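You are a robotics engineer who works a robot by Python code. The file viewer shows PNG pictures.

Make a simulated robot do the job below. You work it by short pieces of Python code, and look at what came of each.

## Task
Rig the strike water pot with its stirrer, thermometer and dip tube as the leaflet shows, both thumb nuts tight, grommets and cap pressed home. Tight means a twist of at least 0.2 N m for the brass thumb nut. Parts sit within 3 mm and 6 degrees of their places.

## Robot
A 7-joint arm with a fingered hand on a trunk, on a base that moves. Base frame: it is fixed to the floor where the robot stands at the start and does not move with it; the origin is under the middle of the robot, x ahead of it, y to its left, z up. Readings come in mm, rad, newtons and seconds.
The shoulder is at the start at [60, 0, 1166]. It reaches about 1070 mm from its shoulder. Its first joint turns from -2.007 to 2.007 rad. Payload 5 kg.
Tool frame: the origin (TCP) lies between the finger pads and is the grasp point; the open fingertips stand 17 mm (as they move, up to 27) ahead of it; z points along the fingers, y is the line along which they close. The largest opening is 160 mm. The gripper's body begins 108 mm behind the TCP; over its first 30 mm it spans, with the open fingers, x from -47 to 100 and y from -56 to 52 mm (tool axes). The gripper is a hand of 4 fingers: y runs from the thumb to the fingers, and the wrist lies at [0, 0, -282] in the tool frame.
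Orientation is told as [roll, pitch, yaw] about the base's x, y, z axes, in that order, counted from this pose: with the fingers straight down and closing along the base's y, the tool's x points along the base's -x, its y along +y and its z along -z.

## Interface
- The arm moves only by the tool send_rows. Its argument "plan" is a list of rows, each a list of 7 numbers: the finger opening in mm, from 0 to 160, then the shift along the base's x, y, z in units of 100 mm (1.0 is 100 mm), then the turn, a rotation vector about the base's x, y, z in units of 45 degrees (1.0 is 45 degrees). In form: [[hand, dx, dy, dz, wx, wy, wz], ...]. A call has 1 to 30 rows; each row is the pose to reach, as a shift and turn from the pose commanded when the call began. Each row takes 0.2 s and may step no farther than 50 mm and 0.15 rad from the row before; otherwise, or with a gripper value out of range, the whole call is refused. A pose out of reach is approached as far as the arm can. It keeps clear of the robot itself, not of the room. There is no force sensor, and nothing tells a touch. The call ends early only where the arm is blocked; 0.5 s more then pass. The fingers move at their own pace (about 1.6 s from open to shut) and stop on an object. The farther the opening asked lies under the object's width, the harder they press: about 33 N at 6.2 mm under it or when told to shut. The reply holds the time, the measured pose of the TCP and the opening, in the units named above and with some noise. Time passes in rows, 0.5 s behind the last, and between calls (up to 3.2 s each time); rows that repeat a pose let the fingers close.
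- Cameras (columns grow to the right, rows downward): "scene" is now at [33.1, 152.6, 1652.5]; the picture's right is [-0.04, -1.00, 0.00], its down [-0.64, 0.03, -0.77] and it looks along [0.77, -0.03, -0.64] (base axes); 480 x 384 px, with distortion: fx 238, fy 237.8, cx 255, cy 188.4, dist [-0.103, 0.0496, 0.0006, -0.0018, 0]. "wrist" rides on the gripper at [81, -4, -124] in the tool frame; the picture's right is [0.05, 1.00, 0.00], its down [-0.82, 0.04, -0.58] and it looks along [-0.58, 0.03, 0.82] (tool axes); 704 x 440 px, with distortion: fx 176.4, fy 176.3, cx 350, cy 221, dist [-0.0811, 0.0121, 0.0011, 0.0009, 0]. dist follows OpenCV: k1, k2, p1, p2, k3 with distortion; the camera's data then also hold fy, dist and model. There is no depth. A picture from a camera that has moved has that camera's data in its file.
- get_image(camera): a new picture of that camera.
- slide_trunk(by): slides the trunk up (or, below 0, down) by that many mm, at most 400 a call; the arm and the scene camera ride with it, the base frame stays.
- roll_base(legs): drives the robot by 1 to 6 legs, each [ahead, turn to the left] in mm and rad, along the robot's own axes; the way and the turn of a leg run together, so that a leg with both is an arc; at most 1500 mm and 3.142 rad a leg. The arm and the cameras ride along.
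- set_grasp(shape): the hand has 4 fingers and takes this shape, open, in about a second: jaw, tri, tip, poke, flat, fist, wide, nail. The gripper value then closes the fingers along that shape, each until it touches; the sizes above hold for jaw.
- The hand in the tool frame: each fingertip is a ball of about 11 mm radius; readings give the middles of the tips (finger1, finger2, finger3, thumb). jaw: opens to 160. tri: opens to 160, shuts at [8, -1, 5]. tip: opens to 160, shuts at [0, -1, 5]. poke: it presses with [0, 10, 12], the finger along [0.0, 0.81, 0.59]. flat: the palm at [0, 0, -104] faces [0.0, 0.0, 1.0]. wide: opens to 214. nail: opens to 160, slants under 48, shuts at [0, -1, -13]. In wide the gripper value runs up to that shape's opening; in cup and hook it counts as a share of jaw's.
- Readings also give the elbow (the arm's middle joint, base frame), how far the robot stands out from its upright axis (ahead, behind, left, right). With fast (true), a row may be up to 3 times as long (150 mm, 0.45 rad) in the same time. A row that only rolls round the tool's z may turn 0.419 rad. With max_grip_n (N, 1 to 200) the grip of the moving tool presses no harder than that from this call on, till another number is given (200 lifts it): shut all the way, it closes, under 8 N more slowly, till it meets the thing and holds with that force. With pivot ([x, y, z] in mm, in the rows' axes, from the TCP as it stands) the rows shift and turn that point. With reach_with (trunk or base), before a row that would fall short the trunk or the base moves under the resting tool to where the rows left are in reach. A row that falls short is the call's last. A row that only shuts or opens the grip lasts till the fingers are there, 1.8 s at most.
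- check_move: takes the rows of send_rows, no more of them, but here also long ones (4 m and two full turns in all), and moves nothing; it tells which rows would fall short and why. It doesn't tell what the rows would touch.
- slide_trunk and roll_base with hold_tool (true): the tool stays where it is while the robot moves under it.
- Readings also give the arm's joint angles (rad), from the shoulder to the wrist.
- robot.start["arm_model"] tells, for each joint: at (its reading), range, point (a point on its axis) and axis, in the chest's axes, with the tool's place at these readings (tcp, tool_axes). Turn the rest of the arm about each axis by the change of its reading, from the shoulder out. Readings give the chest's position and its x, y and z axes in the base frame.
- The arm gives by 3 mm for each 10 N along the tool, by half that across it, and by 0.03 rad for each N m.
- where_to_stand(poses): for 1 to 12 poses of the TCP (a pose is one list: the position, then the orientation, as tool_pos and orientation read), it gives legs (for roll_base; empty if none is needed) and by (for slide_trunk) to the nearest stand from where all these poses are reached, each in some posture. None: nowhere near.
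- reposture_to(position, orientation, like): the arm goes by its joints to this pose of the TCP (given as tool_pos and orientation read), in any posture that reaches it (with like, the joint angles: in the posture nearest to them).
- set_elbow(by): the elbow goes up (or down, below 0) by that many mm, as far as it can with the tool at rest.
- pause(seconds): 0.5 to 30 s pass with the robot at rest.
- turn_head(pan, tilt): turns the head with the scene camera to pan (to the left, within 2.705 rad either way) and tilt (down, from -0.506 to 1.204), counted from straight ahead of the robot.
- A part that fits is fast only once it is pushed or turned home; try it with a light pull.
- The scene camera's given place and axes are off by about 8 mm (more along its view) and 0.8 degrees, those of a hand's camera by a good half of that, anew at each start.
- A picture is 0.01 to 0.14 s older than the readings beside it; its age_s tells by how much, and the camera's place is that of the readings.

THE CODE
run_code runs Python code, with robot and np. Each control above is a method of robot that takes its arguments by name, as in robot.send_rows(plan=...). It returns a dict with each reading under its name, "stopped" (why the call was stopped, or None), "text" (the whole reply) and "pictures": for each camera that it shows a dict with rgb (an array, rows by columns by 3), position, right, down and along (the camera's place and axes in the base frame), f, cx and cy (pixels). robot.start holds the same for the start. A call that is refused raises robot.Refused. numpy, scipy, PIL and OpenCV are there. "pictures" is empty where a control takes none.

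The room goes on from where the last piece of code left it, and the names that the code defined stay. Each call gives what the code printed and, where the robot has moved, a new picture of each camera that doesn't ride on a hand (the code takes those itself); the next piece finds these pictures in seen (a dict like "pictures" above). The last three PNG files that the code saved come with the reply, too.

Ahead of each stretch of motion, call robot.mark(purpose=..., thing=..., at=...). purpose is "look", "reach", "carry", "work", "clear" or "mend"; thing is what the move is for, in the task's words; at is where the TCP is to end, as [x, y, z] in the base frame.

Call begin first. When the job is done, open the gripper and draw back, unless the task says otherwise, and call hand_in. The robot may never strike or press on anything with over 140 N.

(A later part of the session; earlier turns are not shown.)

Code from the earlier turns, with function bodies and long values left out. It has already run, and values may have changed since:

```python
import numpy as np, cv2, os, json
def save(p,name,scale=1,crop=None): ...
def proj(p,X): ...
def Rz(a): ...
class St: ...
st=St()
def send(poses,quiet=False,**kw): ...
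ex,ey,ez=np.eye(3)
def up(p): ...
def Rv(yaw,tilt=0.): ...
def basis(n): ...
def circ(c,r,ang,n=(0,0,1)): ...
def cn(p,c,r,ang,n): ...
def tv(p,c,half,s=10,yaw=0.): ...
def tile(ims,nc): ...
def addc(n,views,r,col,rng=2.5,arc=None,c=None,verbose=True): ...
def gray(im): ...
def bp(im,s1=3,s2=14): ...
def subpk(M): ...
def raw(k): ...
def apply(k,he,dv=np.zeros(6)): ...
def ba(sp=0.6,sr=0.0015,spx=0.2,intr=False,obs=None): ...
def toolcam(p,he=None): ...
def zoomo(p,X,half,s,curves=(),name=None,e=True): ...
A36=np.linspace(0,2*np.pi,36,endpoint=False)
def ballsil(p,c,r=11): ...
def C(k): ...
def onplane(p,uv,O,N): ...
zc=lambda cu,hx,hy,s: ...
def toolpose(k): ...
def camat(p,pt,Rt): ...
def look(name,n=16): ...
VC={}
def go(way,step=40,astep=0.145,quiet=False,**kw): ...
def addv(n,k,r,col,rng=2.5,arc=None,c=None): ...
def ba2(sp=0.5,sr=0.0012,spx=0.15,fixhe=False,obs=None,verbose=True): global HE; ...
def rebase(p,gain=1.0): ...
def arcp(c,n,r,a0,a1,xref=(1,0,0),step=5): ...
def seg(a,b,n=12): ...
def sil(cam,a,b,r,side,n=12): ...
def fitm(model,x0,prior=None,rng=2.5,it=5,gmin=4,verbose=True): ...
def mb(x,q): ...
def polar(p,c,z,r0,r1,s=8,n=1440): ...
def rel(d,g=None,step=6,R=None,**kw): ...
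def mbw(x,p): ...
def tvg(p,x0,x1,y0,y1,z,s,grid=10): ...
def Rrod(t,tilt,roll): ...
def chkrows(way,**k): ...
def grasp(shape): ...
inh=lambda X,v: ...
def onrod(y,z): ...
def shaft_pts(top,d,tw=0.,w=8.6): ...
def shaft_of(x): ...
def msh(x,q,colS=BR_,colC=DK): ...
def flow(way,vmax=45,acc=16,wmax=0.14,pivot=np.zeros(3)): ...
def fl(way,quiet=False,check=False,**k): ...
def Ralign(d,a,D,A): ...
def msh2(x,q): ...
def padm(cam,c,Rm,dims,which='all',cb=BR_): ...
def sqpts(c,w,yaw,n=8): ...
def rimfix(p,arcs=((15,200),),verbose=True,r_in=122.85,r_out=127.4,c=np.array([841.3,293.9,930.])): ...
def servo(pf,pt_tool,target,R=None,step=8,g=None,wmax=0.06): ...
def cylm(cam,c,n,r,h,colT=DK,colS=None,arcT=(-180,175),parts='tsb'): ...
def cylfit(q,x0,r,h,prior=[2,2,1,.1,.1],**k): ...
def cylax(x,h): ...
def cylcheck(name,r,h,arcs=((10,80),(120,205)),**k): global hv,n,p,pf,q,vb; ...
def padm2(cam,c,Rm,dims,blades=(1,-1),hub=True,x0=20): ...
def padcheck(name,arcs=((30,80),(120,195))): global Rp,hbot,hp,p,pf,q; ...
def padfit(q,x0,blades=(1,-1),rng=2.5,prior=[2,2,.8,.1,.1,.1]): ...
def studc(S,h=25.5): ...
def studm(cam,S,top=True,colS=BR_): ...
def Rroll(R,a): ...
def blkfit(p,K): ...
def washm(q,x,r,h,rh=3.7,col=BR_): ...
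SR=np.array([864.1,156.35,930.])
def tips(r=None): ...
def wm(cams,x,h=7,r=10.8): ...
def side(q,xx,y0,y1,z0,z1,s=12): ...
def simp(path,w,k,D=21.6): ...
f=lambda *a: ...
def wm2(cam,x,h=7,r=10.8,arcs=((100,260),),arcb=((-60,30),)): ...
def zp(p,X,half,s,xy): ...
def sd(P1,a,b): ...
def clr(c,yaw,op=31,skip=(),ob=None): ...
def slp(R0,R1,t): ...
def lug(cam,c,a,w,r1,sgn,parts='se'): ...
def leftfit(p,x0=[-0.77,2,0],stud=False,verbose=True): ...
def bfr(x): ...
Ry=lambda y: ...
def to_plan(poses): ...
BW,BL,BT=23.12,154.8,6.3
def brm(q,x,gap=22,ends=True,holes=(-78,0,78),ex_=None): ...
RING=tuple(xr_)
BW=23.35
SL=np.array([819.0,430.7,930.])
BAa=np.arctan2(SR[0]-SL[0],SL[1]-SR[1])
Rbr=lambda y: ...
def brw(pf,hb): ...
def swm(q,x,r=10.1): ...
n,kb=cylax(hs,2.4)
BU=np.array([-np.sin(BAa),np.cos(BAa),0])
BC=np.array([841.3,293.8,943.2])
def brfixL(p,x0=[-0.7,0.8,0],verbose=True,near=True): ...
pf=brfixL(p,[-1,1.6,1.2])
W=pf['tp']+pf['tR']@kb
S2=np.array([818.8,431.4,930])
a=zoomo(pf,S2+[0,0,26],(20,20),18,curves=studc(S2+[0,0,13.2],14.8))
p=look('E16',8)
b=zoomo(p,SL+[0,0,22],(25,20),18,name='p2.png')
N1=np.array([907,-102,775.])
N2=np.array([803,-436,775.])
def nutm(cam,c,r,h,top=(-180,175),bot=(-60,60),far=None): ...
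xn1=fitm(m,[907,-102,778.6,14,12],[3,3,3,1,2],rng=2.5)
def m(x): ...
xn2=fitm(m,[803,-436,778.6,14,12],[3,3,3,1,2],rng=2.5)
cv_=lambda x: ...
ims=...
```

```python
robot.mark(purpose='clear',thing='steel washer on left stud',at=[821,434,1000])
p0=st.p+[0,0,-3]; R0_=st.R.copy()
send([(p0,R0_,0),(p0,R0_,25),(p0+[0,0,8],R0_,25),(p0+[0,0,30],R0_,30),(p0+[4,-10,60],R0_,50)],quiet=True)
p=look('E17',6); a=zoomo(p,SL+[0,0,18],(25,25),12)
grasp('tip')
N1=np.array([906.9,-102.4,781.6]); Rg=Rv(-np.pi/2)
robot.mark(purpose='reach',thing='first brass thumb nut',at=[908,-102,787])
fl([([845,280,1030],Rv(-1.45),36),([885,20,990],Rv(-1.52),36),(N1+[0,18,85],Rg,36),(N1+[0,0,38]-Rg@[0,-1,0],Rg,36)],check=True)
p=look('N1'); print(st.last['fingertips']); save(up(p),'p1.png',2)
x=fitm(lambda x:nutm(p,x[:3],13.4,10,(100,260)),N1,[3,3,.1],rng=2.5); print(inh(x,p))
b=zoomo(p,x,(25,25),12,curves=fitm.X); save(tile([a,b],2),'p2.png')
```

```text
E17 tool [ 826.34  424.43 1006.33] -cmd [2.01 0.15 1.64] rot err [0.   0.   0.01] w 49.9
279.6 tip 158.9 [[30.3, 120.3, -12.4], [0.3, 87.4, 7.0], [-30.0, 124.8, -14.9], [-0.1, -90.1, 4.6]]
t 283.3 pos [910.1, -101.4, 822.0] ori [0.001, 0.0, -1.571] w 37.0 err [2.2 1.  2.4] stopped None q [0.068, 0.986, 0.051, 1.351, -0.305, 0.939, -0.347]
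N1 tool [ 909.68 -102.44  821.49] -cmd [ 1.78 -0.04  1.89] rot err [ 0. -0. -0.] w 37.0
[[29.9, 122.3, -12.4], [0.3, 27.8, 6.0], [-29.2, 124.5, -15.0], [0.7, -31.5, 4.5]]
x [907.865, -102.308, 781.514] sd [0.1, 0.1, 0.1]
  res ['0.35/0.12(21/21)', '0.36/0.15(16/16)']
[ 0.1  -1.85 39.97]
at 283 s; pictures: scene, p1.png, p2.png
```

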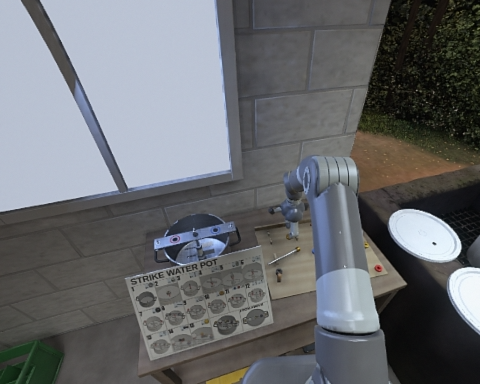

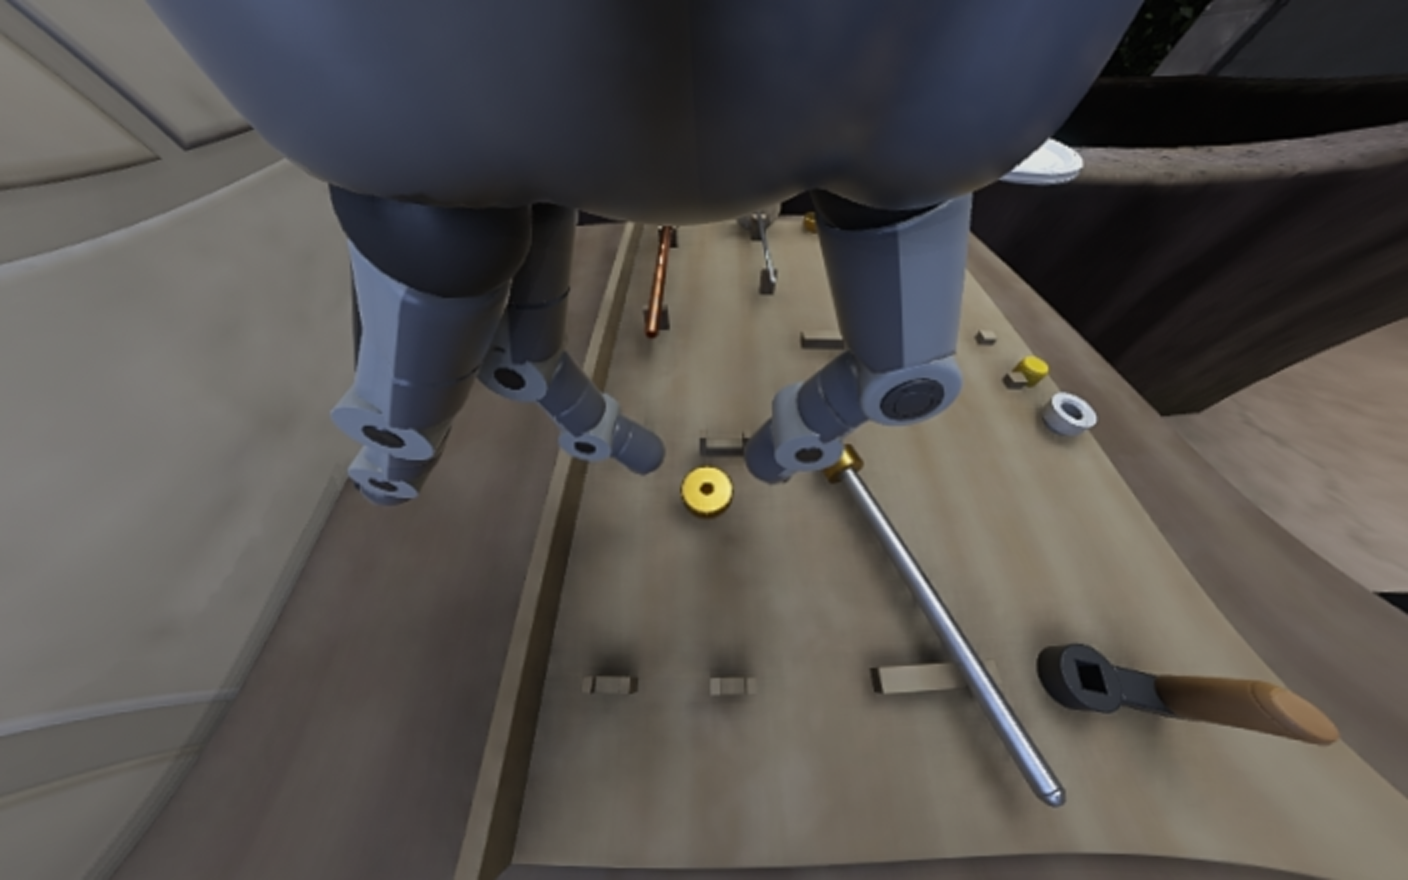

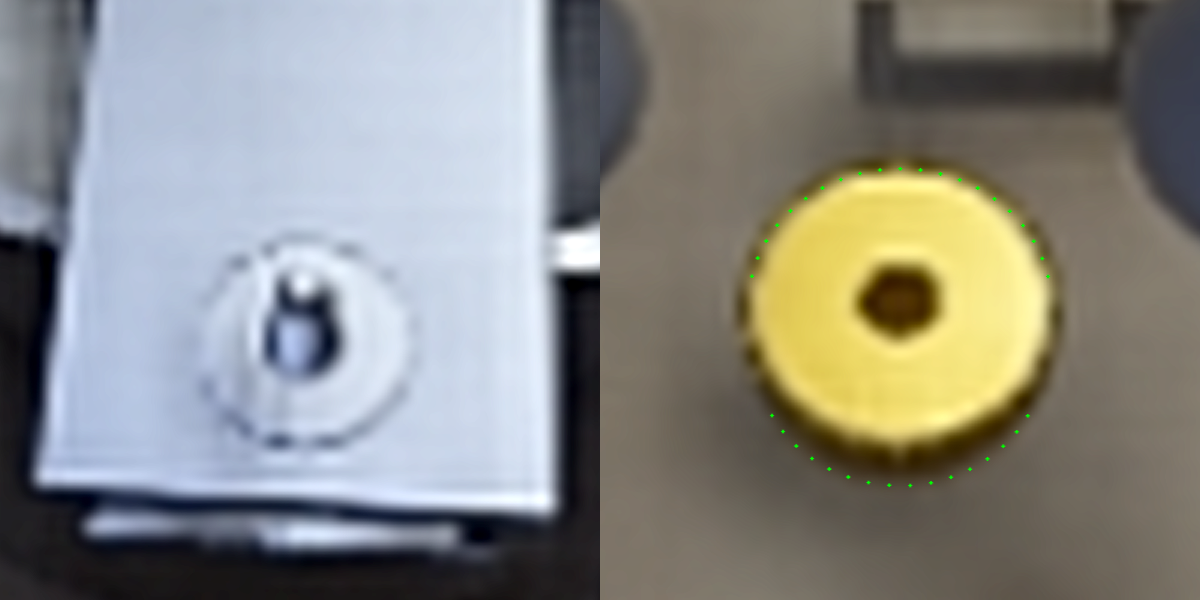

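```python
T=st.p+p['tR']@[0.1,-0.8,0]; T[2]=784.8
go([(T+[0,0,7],Rg,None,15),(T,Rg,None,4)])
p=look('N2',8); q=toolcam(p); print(st.last['fingertips'])
def nutq(q,x,r=13.4):
    c=x[:3]; n=np.array([x[3],x[4],1.]); n/=np.linalg.norm(n)
    return [(q,arcp(c,n,r-.8,135,225,ex,6),None,c),(q,arcp(c,n,r-.8,-50,50,ex,6),None,c),(q,arcp(c+n*9,n,r,-50,50,ex,6),None,c),(q,arcp(c,n,3.4,-170,170,ex,15),None,c)]
hn=fitm(lambda x:nutq(q,x),[0,-1,5.6,0,0],[2,2,.3,.02,.02],rng=2)
zoomo(q,hn[:3],(55,30),10,curves=fitm.X,name='p1.png');
```

```text
t 284.5 pos [908.6, -102.3, 786.8] ori [0.001, 0.0, -1.569] w 37.0 err [ 1.5 -0.   2. ] stopped None q [0.066, 1.049, 0.051, 1.332, -0.293, 0.887, -0.328]
N2 tool [ 909.02 -101.61  786.36] -cmd [1.92 0.69 1.56] rot err [ 0. -0.  0.] w 37.0
[[29.9, 122.3, -12.4], [0.3, 27.8, 6.0], [-29.2, 124.5, -15.0], [0.7, -31.5, 4.5]]
x [-0.461, -1.575, 4.959, -0.058, 0.006] sd [0.15, 0.06, 0.25, 0.01, 0.01]
  res ['-0.19/0.20(16/16)', '-0.08/0.16(17/17)', '-0.11/0.11(17/17)', '-0.03/0.14(23/23)']
at 285 s; pictures: scene, p1.png
```

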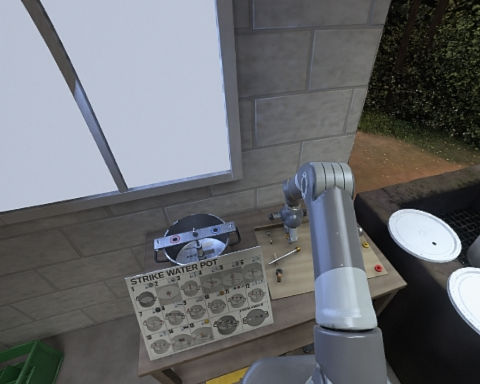

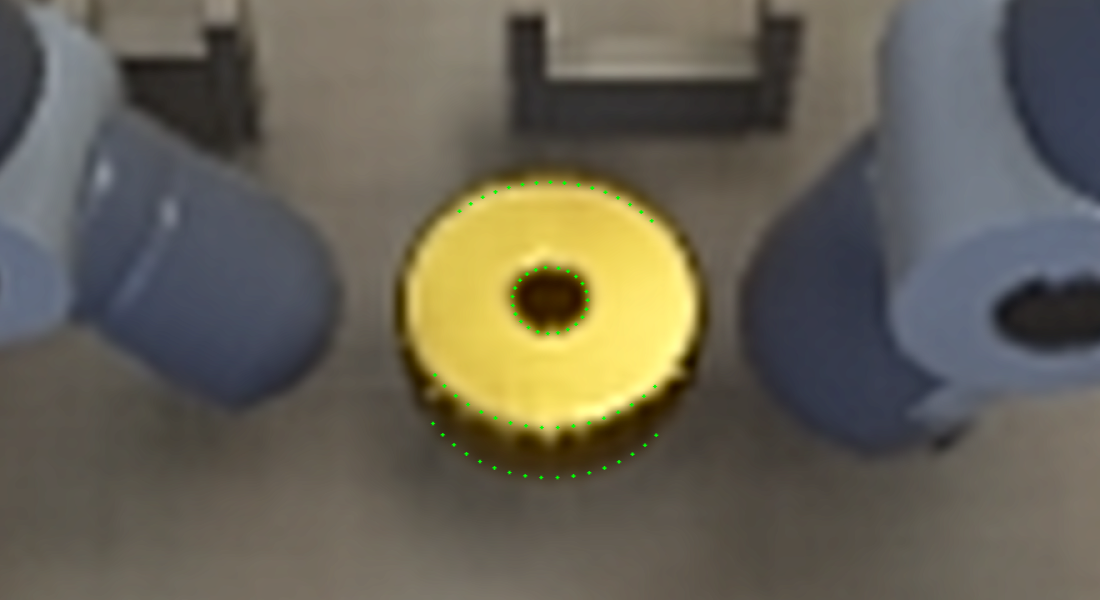

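```python
hn0=hn.copy()
robot.mark(purpose='carry',thing='first brass thumb nut',at=[909,-102,812])
p0=st.p+[0,-0.4,-0.8]
send([(p0,Rg,0)]*5+[(p0+[0,0,6],Rg,0),(p0+[0,0,16],Rg,0),(p0+[0,0,28],Rg,0)],max_grip_n=12); print(st.last['fingertips'])
p=look('N3',8); q=toolcam(p)
hn=fitm(lambda x:nutq(q,x),hn0,[2,2,.5,.05,.05],rng=2.5)
zoomo(q,hn[:3],(55,30),10,curves=fitm.X,name='p1.png');
```

```text
t 287.6 pos [907.1, -101.8, 813.8] ori [0.003, 0.0, -1.571] w 22.2 err [-0.   0.9  1.8] stopped None q [0.068, 0.995, 0.051, 1.356, -0.3, 0.92, -0.342]
[[29.8, 94.8, 3.9], [-0.5, 20.1, 6.0], [-30.2, 97.0, 3.4], [-0.2, -24.5, 3.7]]
N3 tool [ 907.64 -102.2   813.66] -cmd [0.54 0.49 1.66] rot err [ 0. -0.  0.] w 22.2
x [-0.069, -1.452, 4.323, -0.045, 0.009] sd [0.19, 0.06, 0.33, 0.01, 0.01]
  res ['-0.02/0.20(16/16)', '-0.07/0.17(17/17)', '-0.04/0.09(17/17)', '-0.09/0.18(23/23)']
at 288 s; pictures: scene, p1.png
```

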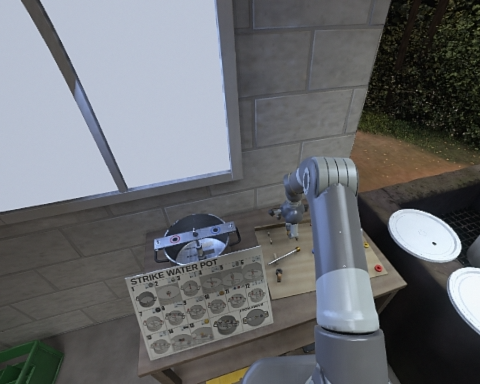

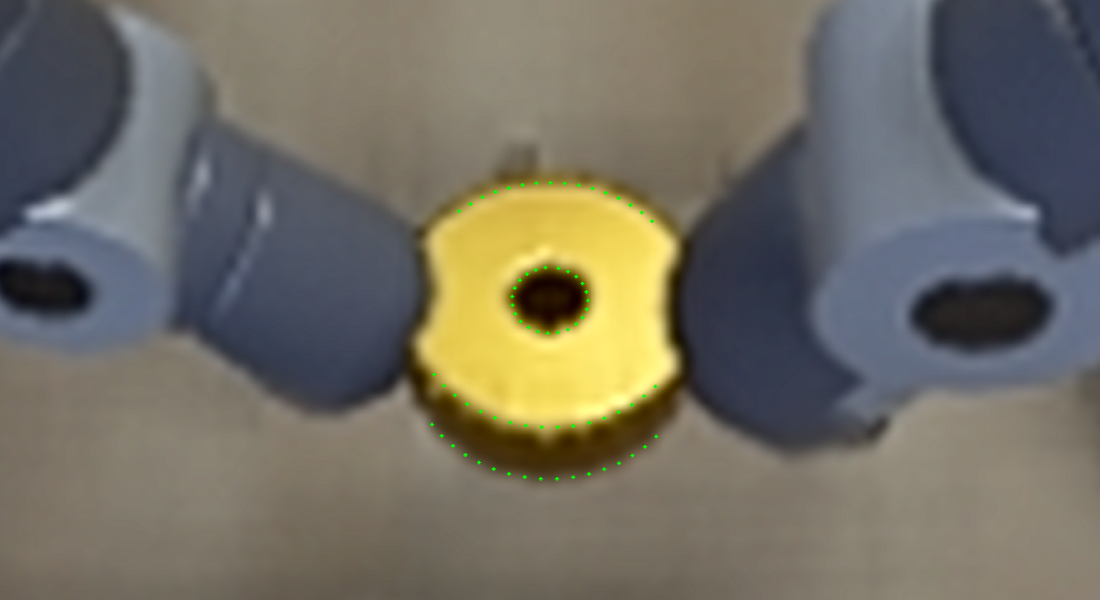

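```python
nb=np.array([hn[0]+0.2,hn[1],hn[2]+15]); Rt=Rv(-0.3); R0_=st.R.copy()
robot.mark(purpose='carry',thing='first brass thumb nut onto right stud',at=[864,158,975])
fl([([902,-85,860],slp(R0_,Rt,.1),0),([885,-10,965],slp(R0_,Rt,.5),0),([868,120,995],slp(R0_,Rt,.95),0),([SR[0]-0.5,SR[1]-0.5,973],Rt,0)],pivot=nb,check=True,acc=12)
p=look('N4'); q=toolcam(p); print(st.last['fingertips']); save(up(p),'p1.png',2)
hn=fitm(lambda x:nutq(q,x),hn,[2,2,.5,.05,.05],rng=2.)
zoomo(p,SR+[0,0,30],(45,40),10,curves=studc(SR+[0,0,15.7],12.3)+[circ(SR+[0,0,15.7],10.1,A36)],name='p2.png');
```

```text
t 290.9 pos [864.3, 159.2, 991.5] ori [0.0, 0.0, -0.296] w 22.2 err [ 0.15  2.   -0.82] stopped None q [-0.148, 0.703, 0.344, 1.435, -0.597, 1.232, -1.164]
N4 tool [865.02 158.86 991.69] -cmd [ 0.86  1.66 -0.64] rot err [-0. -0.  0.] w 22.2
[[29.7, 94.1, 4.3], [-0.5, 20.1, 6.0], [-30.2, 94.2, 4.7], [-0.2, -24.5, 3.7]]
x [0.809, -1.15, 2.624, -0.104, -0.011] sd [0.21, 0.07, 0.35, 0.01, 0.02]
  res ['-0.32/0.25(16/16)', '-0.03/0.22(15/17)', '-0.19/0.29(17/17)', '0.33/0.11(23/23)']
at 291 s; pictures: scene, p1.png, p2.png
```

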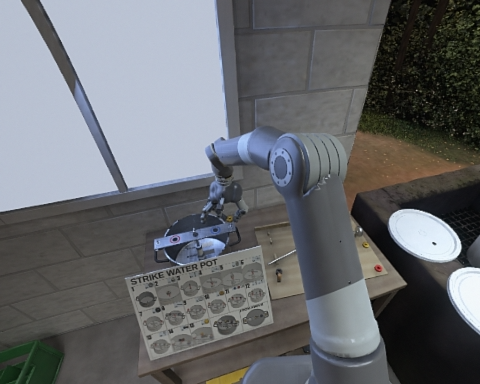

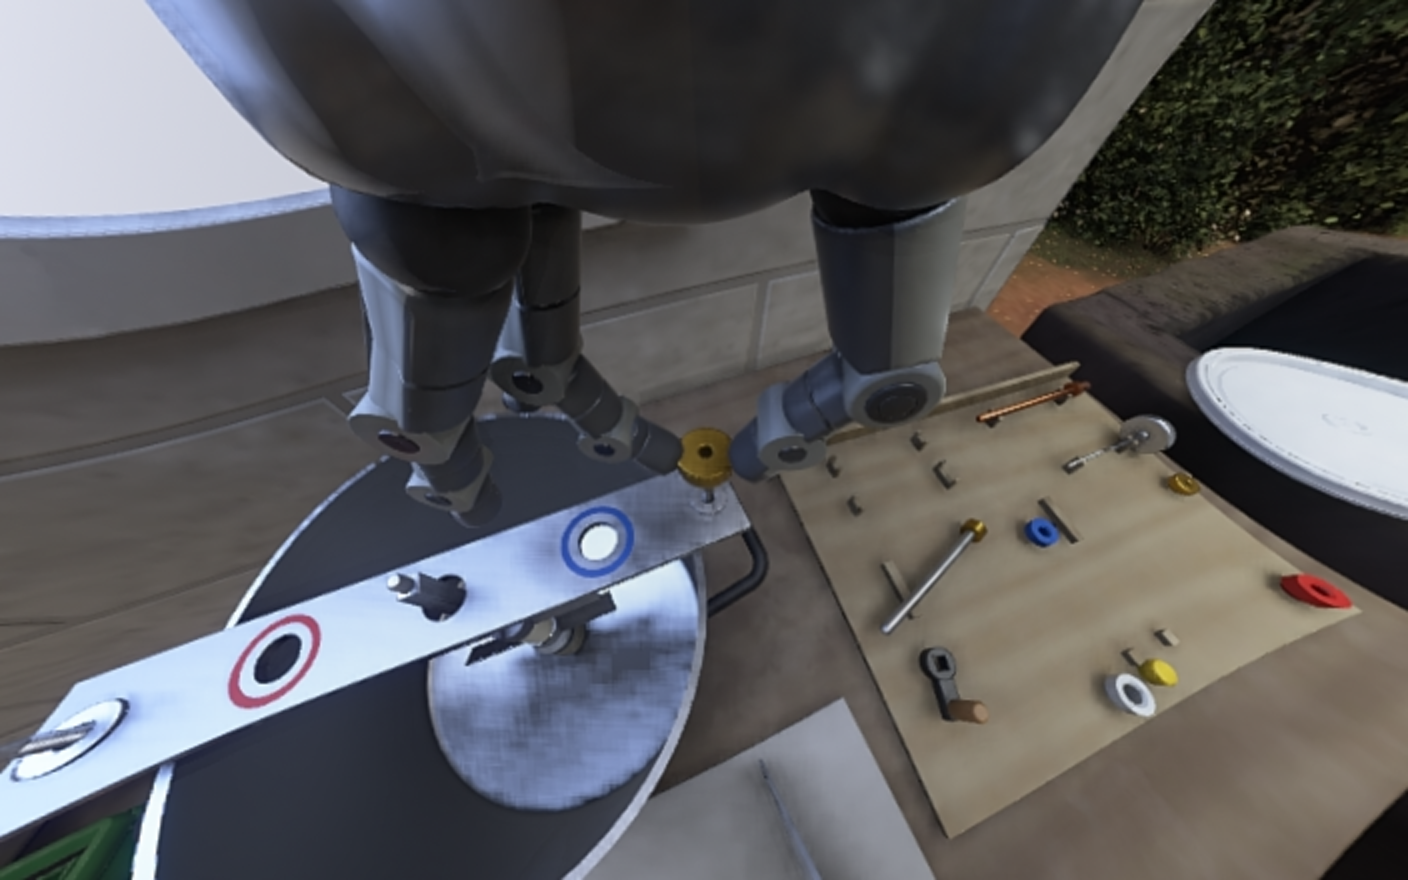

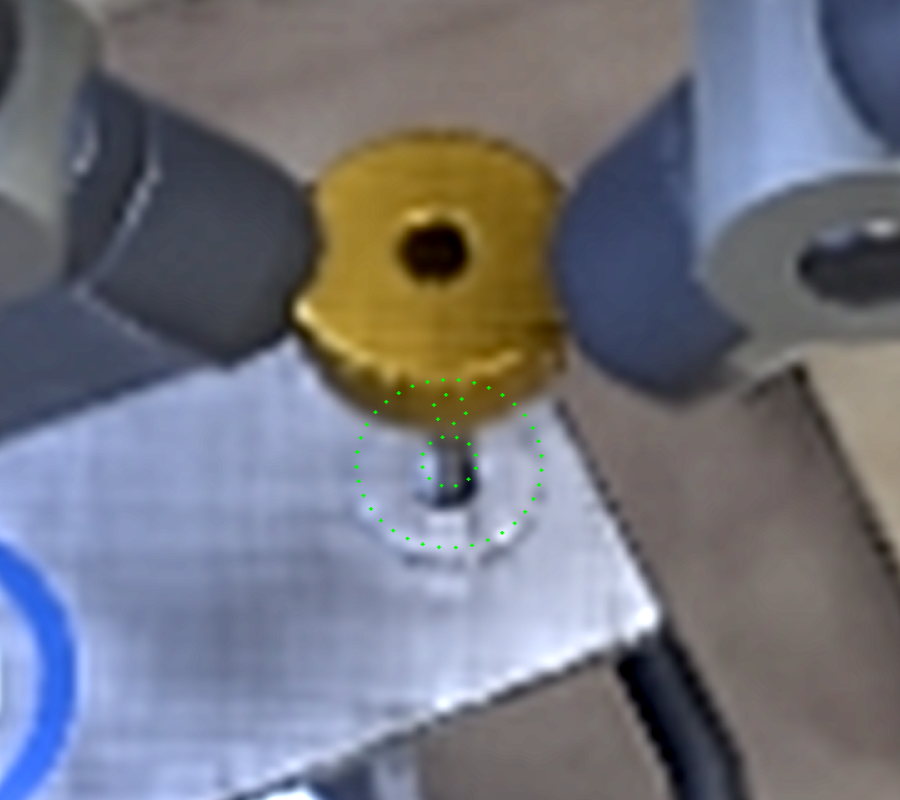

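```python
MK=np.zeros((880,1408),np.uint8)
cv2.fillPoly(MK,[np.array([(130,0),(315,190),(335,400),(335,470),(400,505),(470,542),(512,515),(505,430),(570,470),(655,488),(690,498),(735,496),(770,492),(830,478),(845,445),(955,432),(985,200),(1160,0)])],1)
def vis(p,X,mk=None):
    U=proj(p,X); uu=np.round((703-U[:,0])*2).astype(int); vv=np.round((439-U[:,1])*2).astype(int)
    ok=(uu>6)&(uu<1402)&(vv>6)&(vv<874)&((X-p['position'])@p['along']>20)
    ok[ok]=(MK if mk is None else mk)[vv[ok],uu[ok]]==0; return ok
def runs(ok,nmin=4):
    i=np.flatnonzero(ok); return [s for s in np.split(i,np.flatnonzero(np.diff(i)>1)+1) if len(s)>=nmin]
def brcurves(c,u,v,p,rings=(78,-78)):
    o=[]
    for h in rings: o+=[(arcp(c+u*h,ez,r_,-175,175,ex,10),c+u*h) for r_ in RING]
    for s_ in(1,-1):
        o.append((seg(c+u*BL*s_+v*20,c+u*BL*s_-v*20,10),c))
        o.append((seg(c+u*150+v*BW*s_,c-u*150+v*BW*s_,50),c))
    return o
def brfix(p,x0=[0,0,0,0],verbose=True,yaw=.0005,rings=(78,-78),mk=None,rng=3,maxr=230):
    def cur(x):
        a=BAa+x[3]; u=np.array([-np.sin(a),np.cos(a),0]); v=np.array([np.cos(a),np.sin(a),0]); return brcurves(BC+x[:3],u,v,p,rings)
    sel=[runs(vis(p,X,mk)&(np.linalg.norm(X-p['tp'],axis=1)<maxr)) for X,_ in cur(np.array(x0,float))]
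    def m(x): return [(p,X[s],None,c) for (X,c),ss in zip(cur(x),sel) for s in ss]
    x=fitm(m,x0,[3,3,3,yaw],rng=rng,verbose=verbose); brfix.x=x
    Rz_=Rz(-x[3]); o=dict(p); T=lambda X:BC+Rz_@(X-BC-x[:3])
    o['position']=T(p['position']); o['tp']=T(p['tp']); o['tR']=Rz_@p['tR']
    for k in('right','down','along'): o[k]=Rz_@p[k]
    return o
pf=brfix(p,yaw=.01); Xb=fitm.X
pr=rimfix(p,((185,265),))
hn=fitm(lambda x:nutq(q,x),[0,-1.3,4.3,-.05,0],[2,2,.05,.05,.05],rng=2.)
nb=np.array([hn[0]+0.2,hn[1],hn[2]+15]); print(pf['tp']+pf['tR']@nb, pr['tp']+pr['tR']@nb)
a=zoomo(pf,SR+[0,0,24],(20,20),16,curves=studc(SR+[0,0,15.7],12.3)+[circ(SR+[0,0,15.7],10.1,A36)])
b=zoomo(p,BC-BU*60,(130,80),4,curves=Xb); save(tile([a,b],2),'p2.png')
```

```text
x [-1.106, 1.017, 0.101, 0.0] sd [0.04, 0.06, 0.09, 0.0]
  res ['-0.07/0.11(23/23)', '0.02/0.13(22/22)', '0.00/0.15(36/36)', '-0.03/0.15(36/36)', '-0.24/0.11(16/16)', '-0.23/0.10(14/14)', '-0.34/0.15(37/39)']
x [-0.761, 0.134, -0.247, 0.137] sd [0.13, 0.1, 0.8, 0.04]
  res ['0.03/0.27(18/27)', '0.00/0.12(20/27)']
x [-0.138, -1.056, 4.275, -0.118, -0.005] sd [0.06, 0.07, 0.05, 0.01, 0.02]
  res ['-0.46/0.25(16/16)', '-0.06/0.23(15/17)', '-0.36/0.25(17/17)', '0.31/0.13(23/23)']
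[865.73 156.82 972.31] [865.42 157.71 972.66]
at 291 s; pictures: none, as the robot has not moved
```

```python
save(tile([a,b],2),'p1.png'); print(a.shape,b.shape)
```

```text
(640, 640, 3) (640, 1040, 3)
at 291 s; pictures: none, as the robot has not moved
```

```python
import os
print(os.getcwd(), [(f,os.path.getsize(f),os.path.getmtime(f)) for f in os.listdir('.') if f.endswith('.png')][:20])
save(a,'p3.png')
```

```text
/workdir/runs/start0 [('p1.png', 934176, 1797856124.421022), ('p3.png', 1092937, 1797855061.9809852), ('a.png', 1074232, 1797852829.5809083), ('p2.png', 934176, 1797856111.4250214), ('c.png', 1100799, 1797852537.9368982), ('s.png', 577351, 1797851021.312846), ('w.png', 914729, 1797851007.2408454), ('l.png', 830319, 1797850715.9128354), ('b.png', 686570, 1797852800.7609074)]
at 291 s; pictures: p3.png
```

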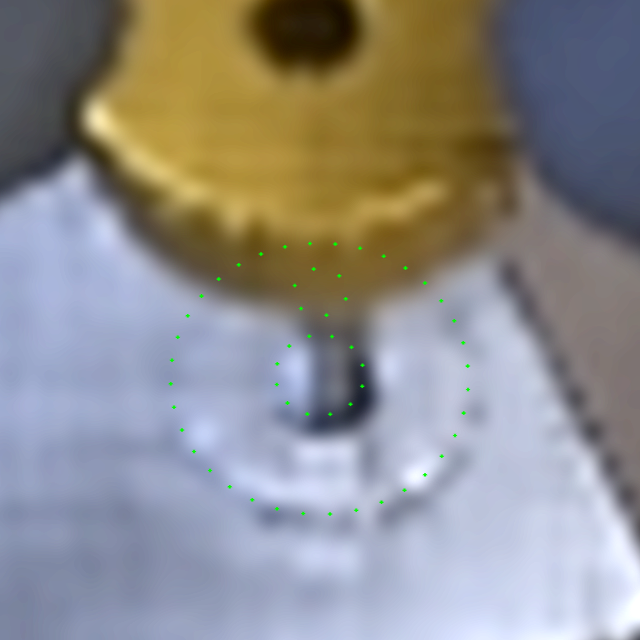

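```python
SRb=np.array([863.8,155.9,930.])
servo(pf,nb,[SRb[0]-0.4,SRb[1],958.8],step=7)
def nstate(name,S,n=8,show_=True,nm='p1.png'):
    global p,q,pf,hn,W
    p=look(name,n); q=toolcam(p); pf=brfix(p,list(brfix.x[:3])+[0],verbose=False,yaw=.005)
    hn=fitm(lambda x:nutq(q,x),hn,[1,1,.6,.05,.05],rng=2.,verbose=False); W=pf['tp']+pf['tR']@nb
    print('fix',np.round(brfix.x,2),'nut-stud',W-S,'inhand',np.round(hn,2),'tips',st.last['fingertips'][1],st.last['fingertips'][3])
    if show_: zoomo(pf,S+[0,0,28],(45,35),10,name=nm)
nstate('N5',SRb)
```

```text
t 291.6 pos [864.0, 157.1, 979.0] ori [0.0, 0.0, -0.296] w 22.2 err [2.17 0.82 0.19] stopped None q [-0.147, 0.714, 0.342, 1.454, -0.592, 1.196, -1.148]
N5 tool [863.49 157.16 978.69] -cmd [ 1.66  0.88 -0.12] rot err [-0. -0.  0.] w 22.2
fix [-0.06  0.57  0.25 -0.  ] nut-stud [-0.37 -0.29 29.17] inhand [ 0.8  -1.17  2.68 -0.1  -0.04] tips [-0.5, 20.1, 6.0] [-0.2, -24.5, 3.7]
at 292 s; pictures: scene, p1.png
```

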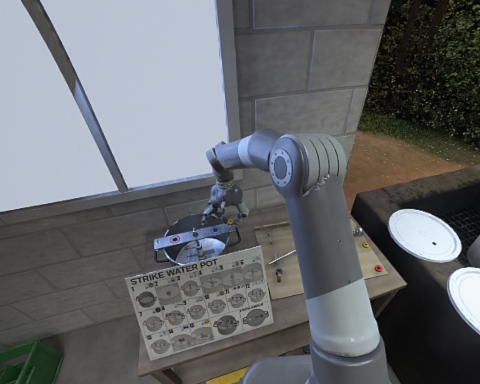

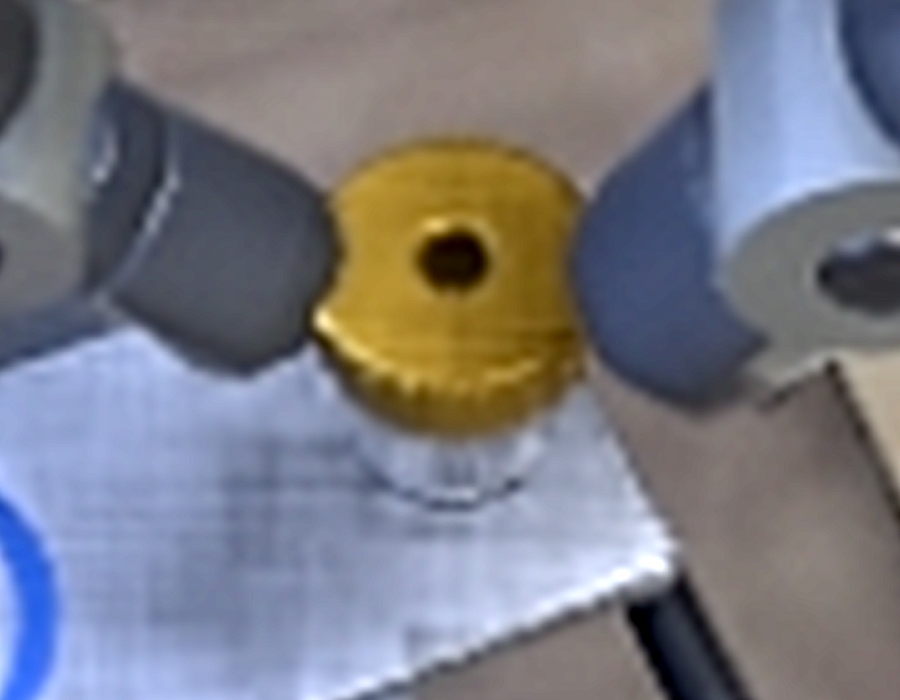

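```python
go([(st.p+[0,0.1,-6],None,None,2)])
nstate('N6',SRb)
```

```text
t 292.7 pos [863.4, 158.0, 974.8] ori [0.0, 0.0, -0.296] w 22.2 err [1.57 1.62 1.99] stopped None q [-0.147, 0.719, 0.342, 1.457, -0.592, 1.187, -1.145]
N6 tool [863.66 157.12 974.4 ] -cmd [1.83 0.74 1.59] rot err [-0. -0.  0.] w 22.2
fix [-0.13  1.16  0.09 -0.  ] nut-stud [-0.33 -0.96 25.04] inhand [ 1.26 -1.22  1.88 -0.1  -0.06] tips [-0.5, 20.1, 6.0] [-0.2, -24.5, 3.7]
at 293 s; pictures: scene, p1.png
```

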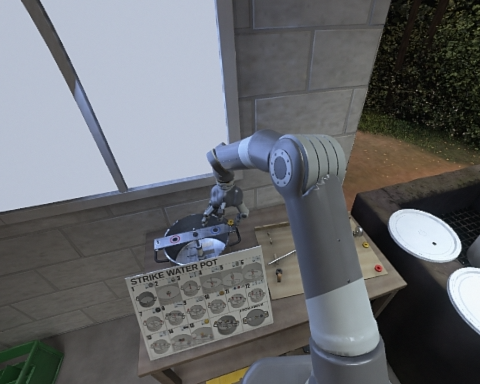

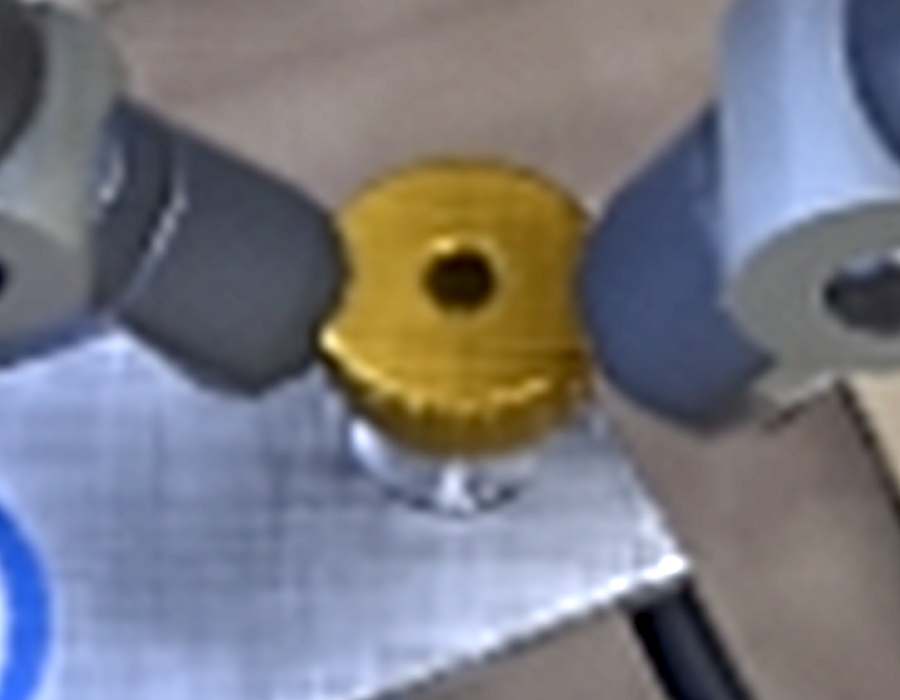

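```python
def nstate(name,S,n=8,show_=True,nm='p1.png'):
    global p,q,pf,hn,W
    p=look(name,n); q=toolcam(p); pf=brfix(p,list(brfix.x[:3])+[0],verbose=False,yaw=.005)
    hn=fitm(lambda x:nutq(q,x),[0,-1.2,4.3,-.08,0],[2,2,.03,.05,.05],rng=2.5,verbose=False); W=pf['tp']+pf['tR']@nb
    print('fix',np.round(brfix.x,3),'nut-stud',W-S,'inhand',np.round(hn,2),'tips',st.last['fingertips'][1],st.last['fingertips'][3])
    if show_: zoomo(pf,S+[0,0,28],(45,35),10,name=nm)
go([(st.p+[0,0.4,-4],None,None,2)])
nstate('N7',SRb)
```

```text
t 293.8 pos [862.7, 158.1, 971.9] ori [0.0, 0.0, -0.296] w 22.1 err [0.87 1.32 3.09] stopped None q [-0.148, 0.724, 0.34, 1.457, -0.59, 1.18, -1.14]
N7 tool [863.63 157.97 971.42] -cmd [1.81 1.19 2.61] rot err [-0. -0.  0.] w 22.1
fix [ 0.08  1.37  0.67 -0.  ] nut-stud [-0.37 -0.28 21.48] inhand [ 0.08 -0.84  4.3  -0.07 -0.07] tips [-0.2, 20.4, 5.7] [-0.8, -23.3, 2.5]
at 294 s; pictures: scene, p1.png
```

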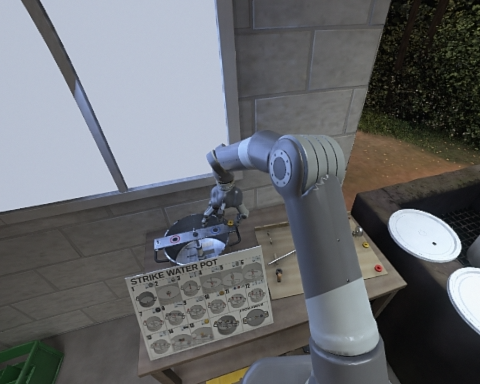

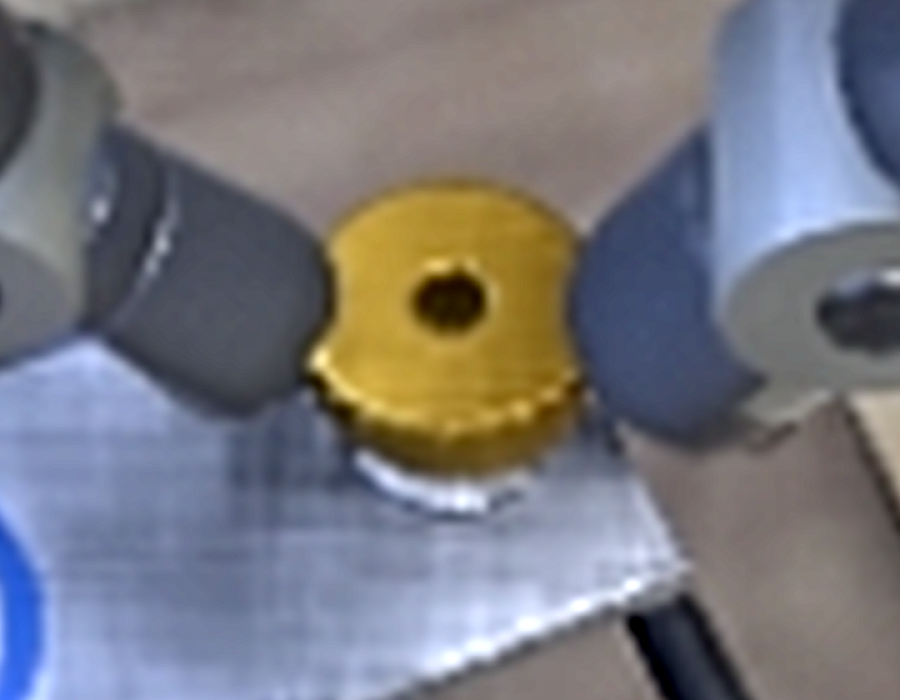

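```python
go([(st.p+[0,0,-3.5],None,None,2)])
nstate('N8',SRb)
```

```text
t 294.3 pos [862.0, 157.6, 967.6] ori [0.001, 0.0, -0.296] w 22.1 err [0.17 0.82 2.29] stopped None q [-0.148, 0.728, 0.34, 1.461, -0.59, 1.171, -1.136]
N8 tool [862.68 157.97 967.39] -cmd [0.85 1.19 2.08] rot err [-0. -0.  0.] w 22.1
fix [-1.    1.32 -0.16 -0.  ] nut-stud [-0.33 -0.24 18.28] inhand [-0.18 -0.84  4.3  -0.13 -0.07] tips [-0.2, 20.4, 5.7] [-0.8, -23.3, 2.5]
at 294 s; pictures: scene, p1.png
```

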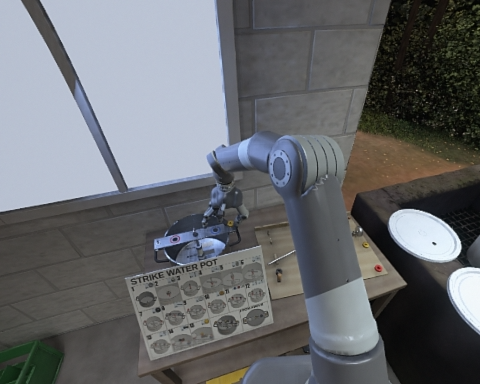

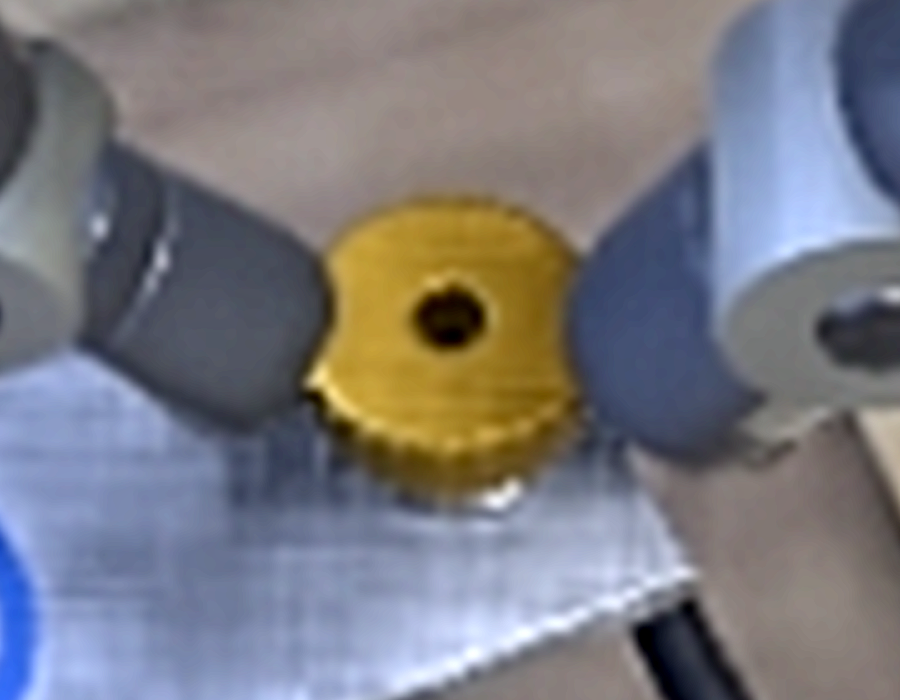

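```python
go([(st.p+[0,0,-2.5],None,None,2.5)])
nstate('N9',SRb)
```

```text
t 294.7 pos [862.5, 158.2, 967.1] ori [0.001, -0.002, -0.296] w 22.1 err [0.67 1.42 4.29] stopped None q [-0.148, 0.73, 0.34, 1.461, -0.59, 1.168, -1.134]
N9 tool [862.83 157.81 966.97] -cmd [1.   1.03 4.16] rot err [-0. -0.  0.] w 22.1
fix [-0.9   1.14  0.01 -0.  ] nut-stud [-0.25 -0.2  17.69] inhand [-0.51 -0.76  4.3  -0.11 -0.06] tips [-0.2, 20.4, 5.7] [-0.8, -23.3, 2.5]
at 295 s; pictures: scene, p1.png
```

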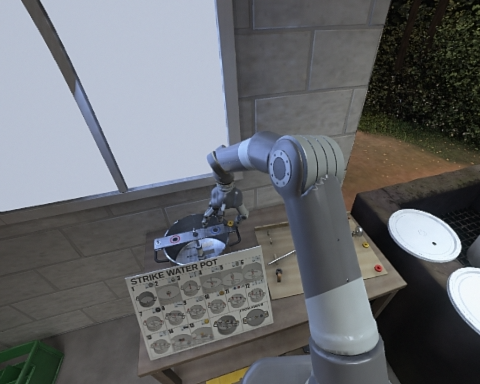

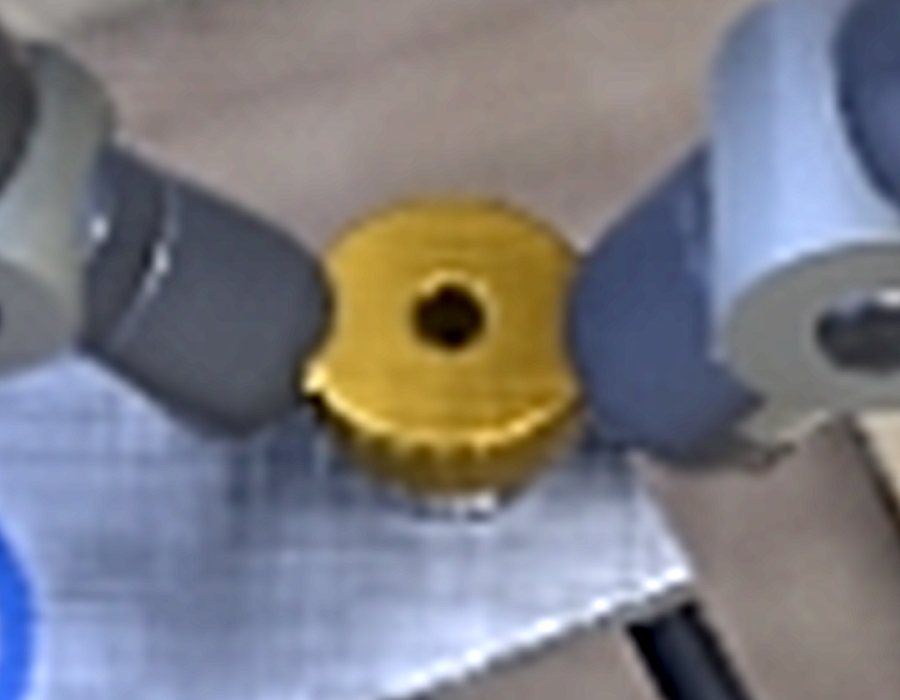

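```python
def turn(da,pv,dz=0.,step=0.33,g=None,**kw):
    c=st.p+st.R@pv; R0=st.R.copy(); N=int(np.ceil(abs(da)/step))+2; rows=[]
    w=np.ones(N); w[0]=w[-1]=0.45; s=np.cumsum(w)/w.sum()
    for t in s:
        Q=Rz(da*t)@R0; rows.append((c+[0,0,dz*t]-Q@pv,Q,st.g if g is None else g))
    try: return send(rows,**kw)
    except robot.Refused as e:
        print('refused',e); return send(rows,fast=True,**kw)
robot.mark(purpose='work',thing='first brass thumb nut, screw it down',at=[864,156,966])
PV=np.array([-0.1,-0.9,10.])
turn(-4.0,PV,dz=-0.6)
nstate('N10',SRb); save(up(p),'p2.png',2)
```

```text
t 298.2 pos [863.0, 156.0, 967.0] ori [-0.005, 0.002, 1.983] w 22.2 err [2.13 0.56 4.79] stopped None q [-0.737, 0.768, -0.548, 1.468, 0.105, 1.203, 2.388]
N10 tool [862.27 155.54 966.64] -cmd [1.4  0.1  4.43] rot err [ 0. -0.  0.] w 22.2
fix [-0.6  -0.77 -0.8  -0.  ] nut-stud [ 0.28  0.8  18.17] inhand [-0.72 -1.36  4.29 -0.13 -0.04] tips [0.0, 18.7, 6.3] [-0.8, -23.3, 2.5]
at 298 s; pictures: scene, p1.png, p2.png
```

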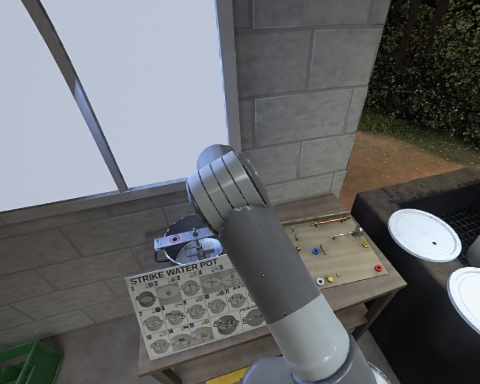

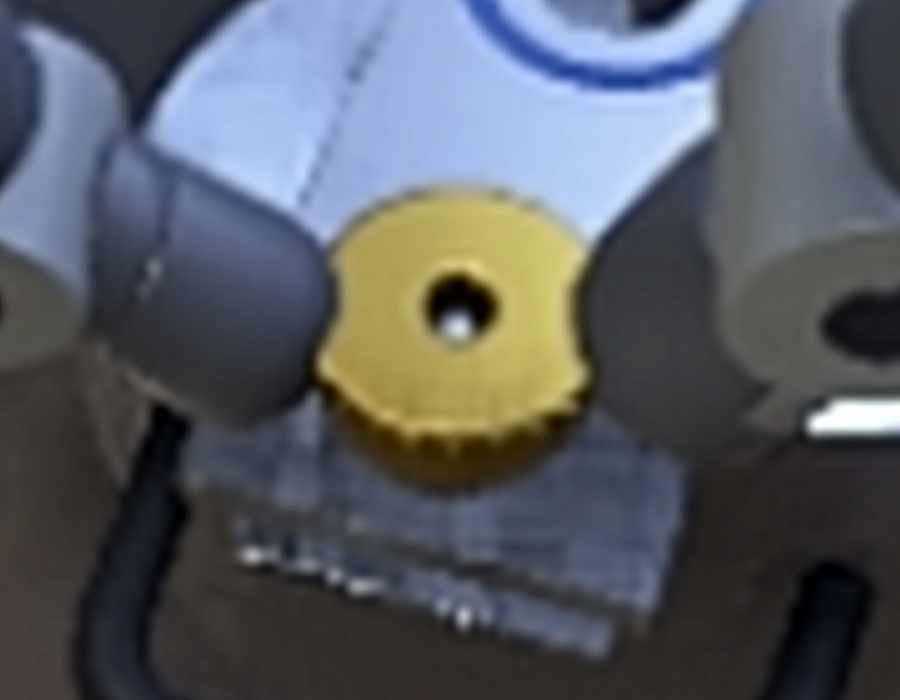

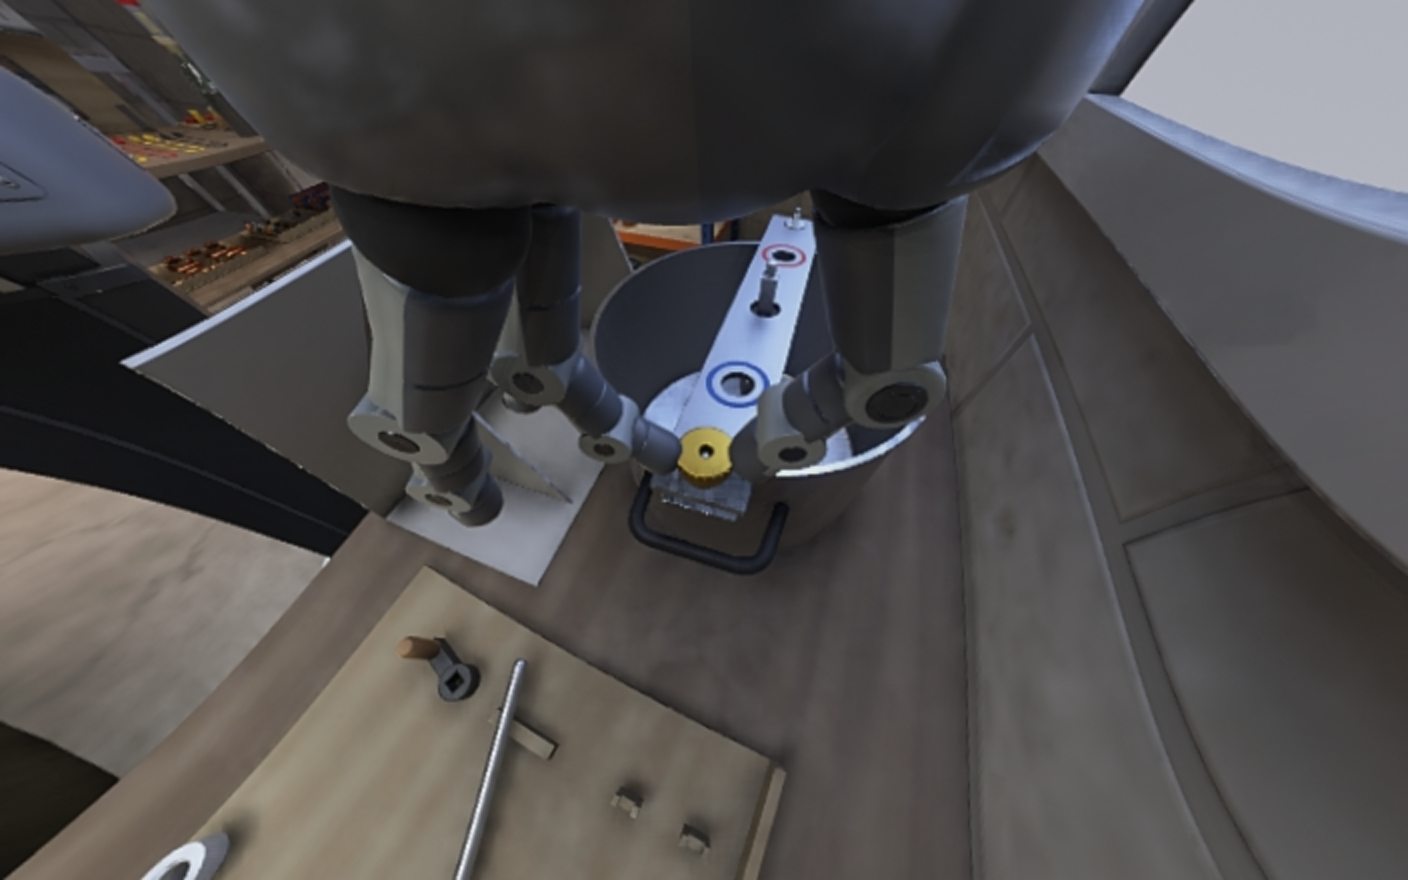

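```python
print(st.last["joints allow a turn about the tool's z of"], st.last['elbow'])
def ckturn(da,pv):
    c=st.p+st.R@pv; rows=[(c-Rz(da*t)@st.R@pv,Rz(da*t)@st.R,st.g) for t in np.linspace(0,1,int(abs(da)/0.2)+2)[1:]]
    return robot.check_move(plan=to_plan(rows))['text']
print(ckturn(-1.3,PV))
```

```text
[1.92, -6.109] [508.5, 143.2, 1420.8]
every row is in reach
fingertips at the last pose, as now bent (base frame): [[779.0, 211.0, 960.0], [850.0, 172.0, 958.0], [826.0, 249.0, 960.0], [876.0, 139.0, 961.0]]
at 298 s; pictures: scene
```

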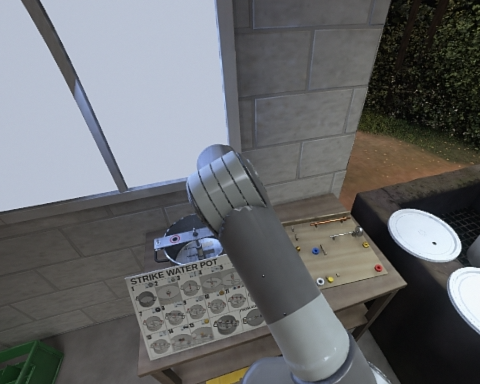

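```python
turn(-1.3,PV,dz=0.3,step=0.3)
nstate('N11',SRb); save(up(p),'p2.png',2)
```

```text
t 300.1 pos [862.2, 156.3, 967.0] ori [-0.004, -0.003, 0.684] w 22.2 err [ 1.19 -0.23  4.49] stopped None q [-1.122, 1.332, -1.506, 1.466, 0.74, 1.852, 3.011]
N11 tool [862.11 156.51 966.72] -cmd [ 1.1  -0.02  4.2 ] rot err [-0. -0.  0.] w 22.2
fix [-0.34 -1.83 -0.98  0.  ] nut-stud [-0.71  1.54 18.43] inhand [-0.78 -0.95  4.29 -0.09  0.03] tips [0.0, 18.7, 6.3] [-0.8, -23.3, 2.5]
at 300 s; pictures: scene, p1.png, p2.png
```

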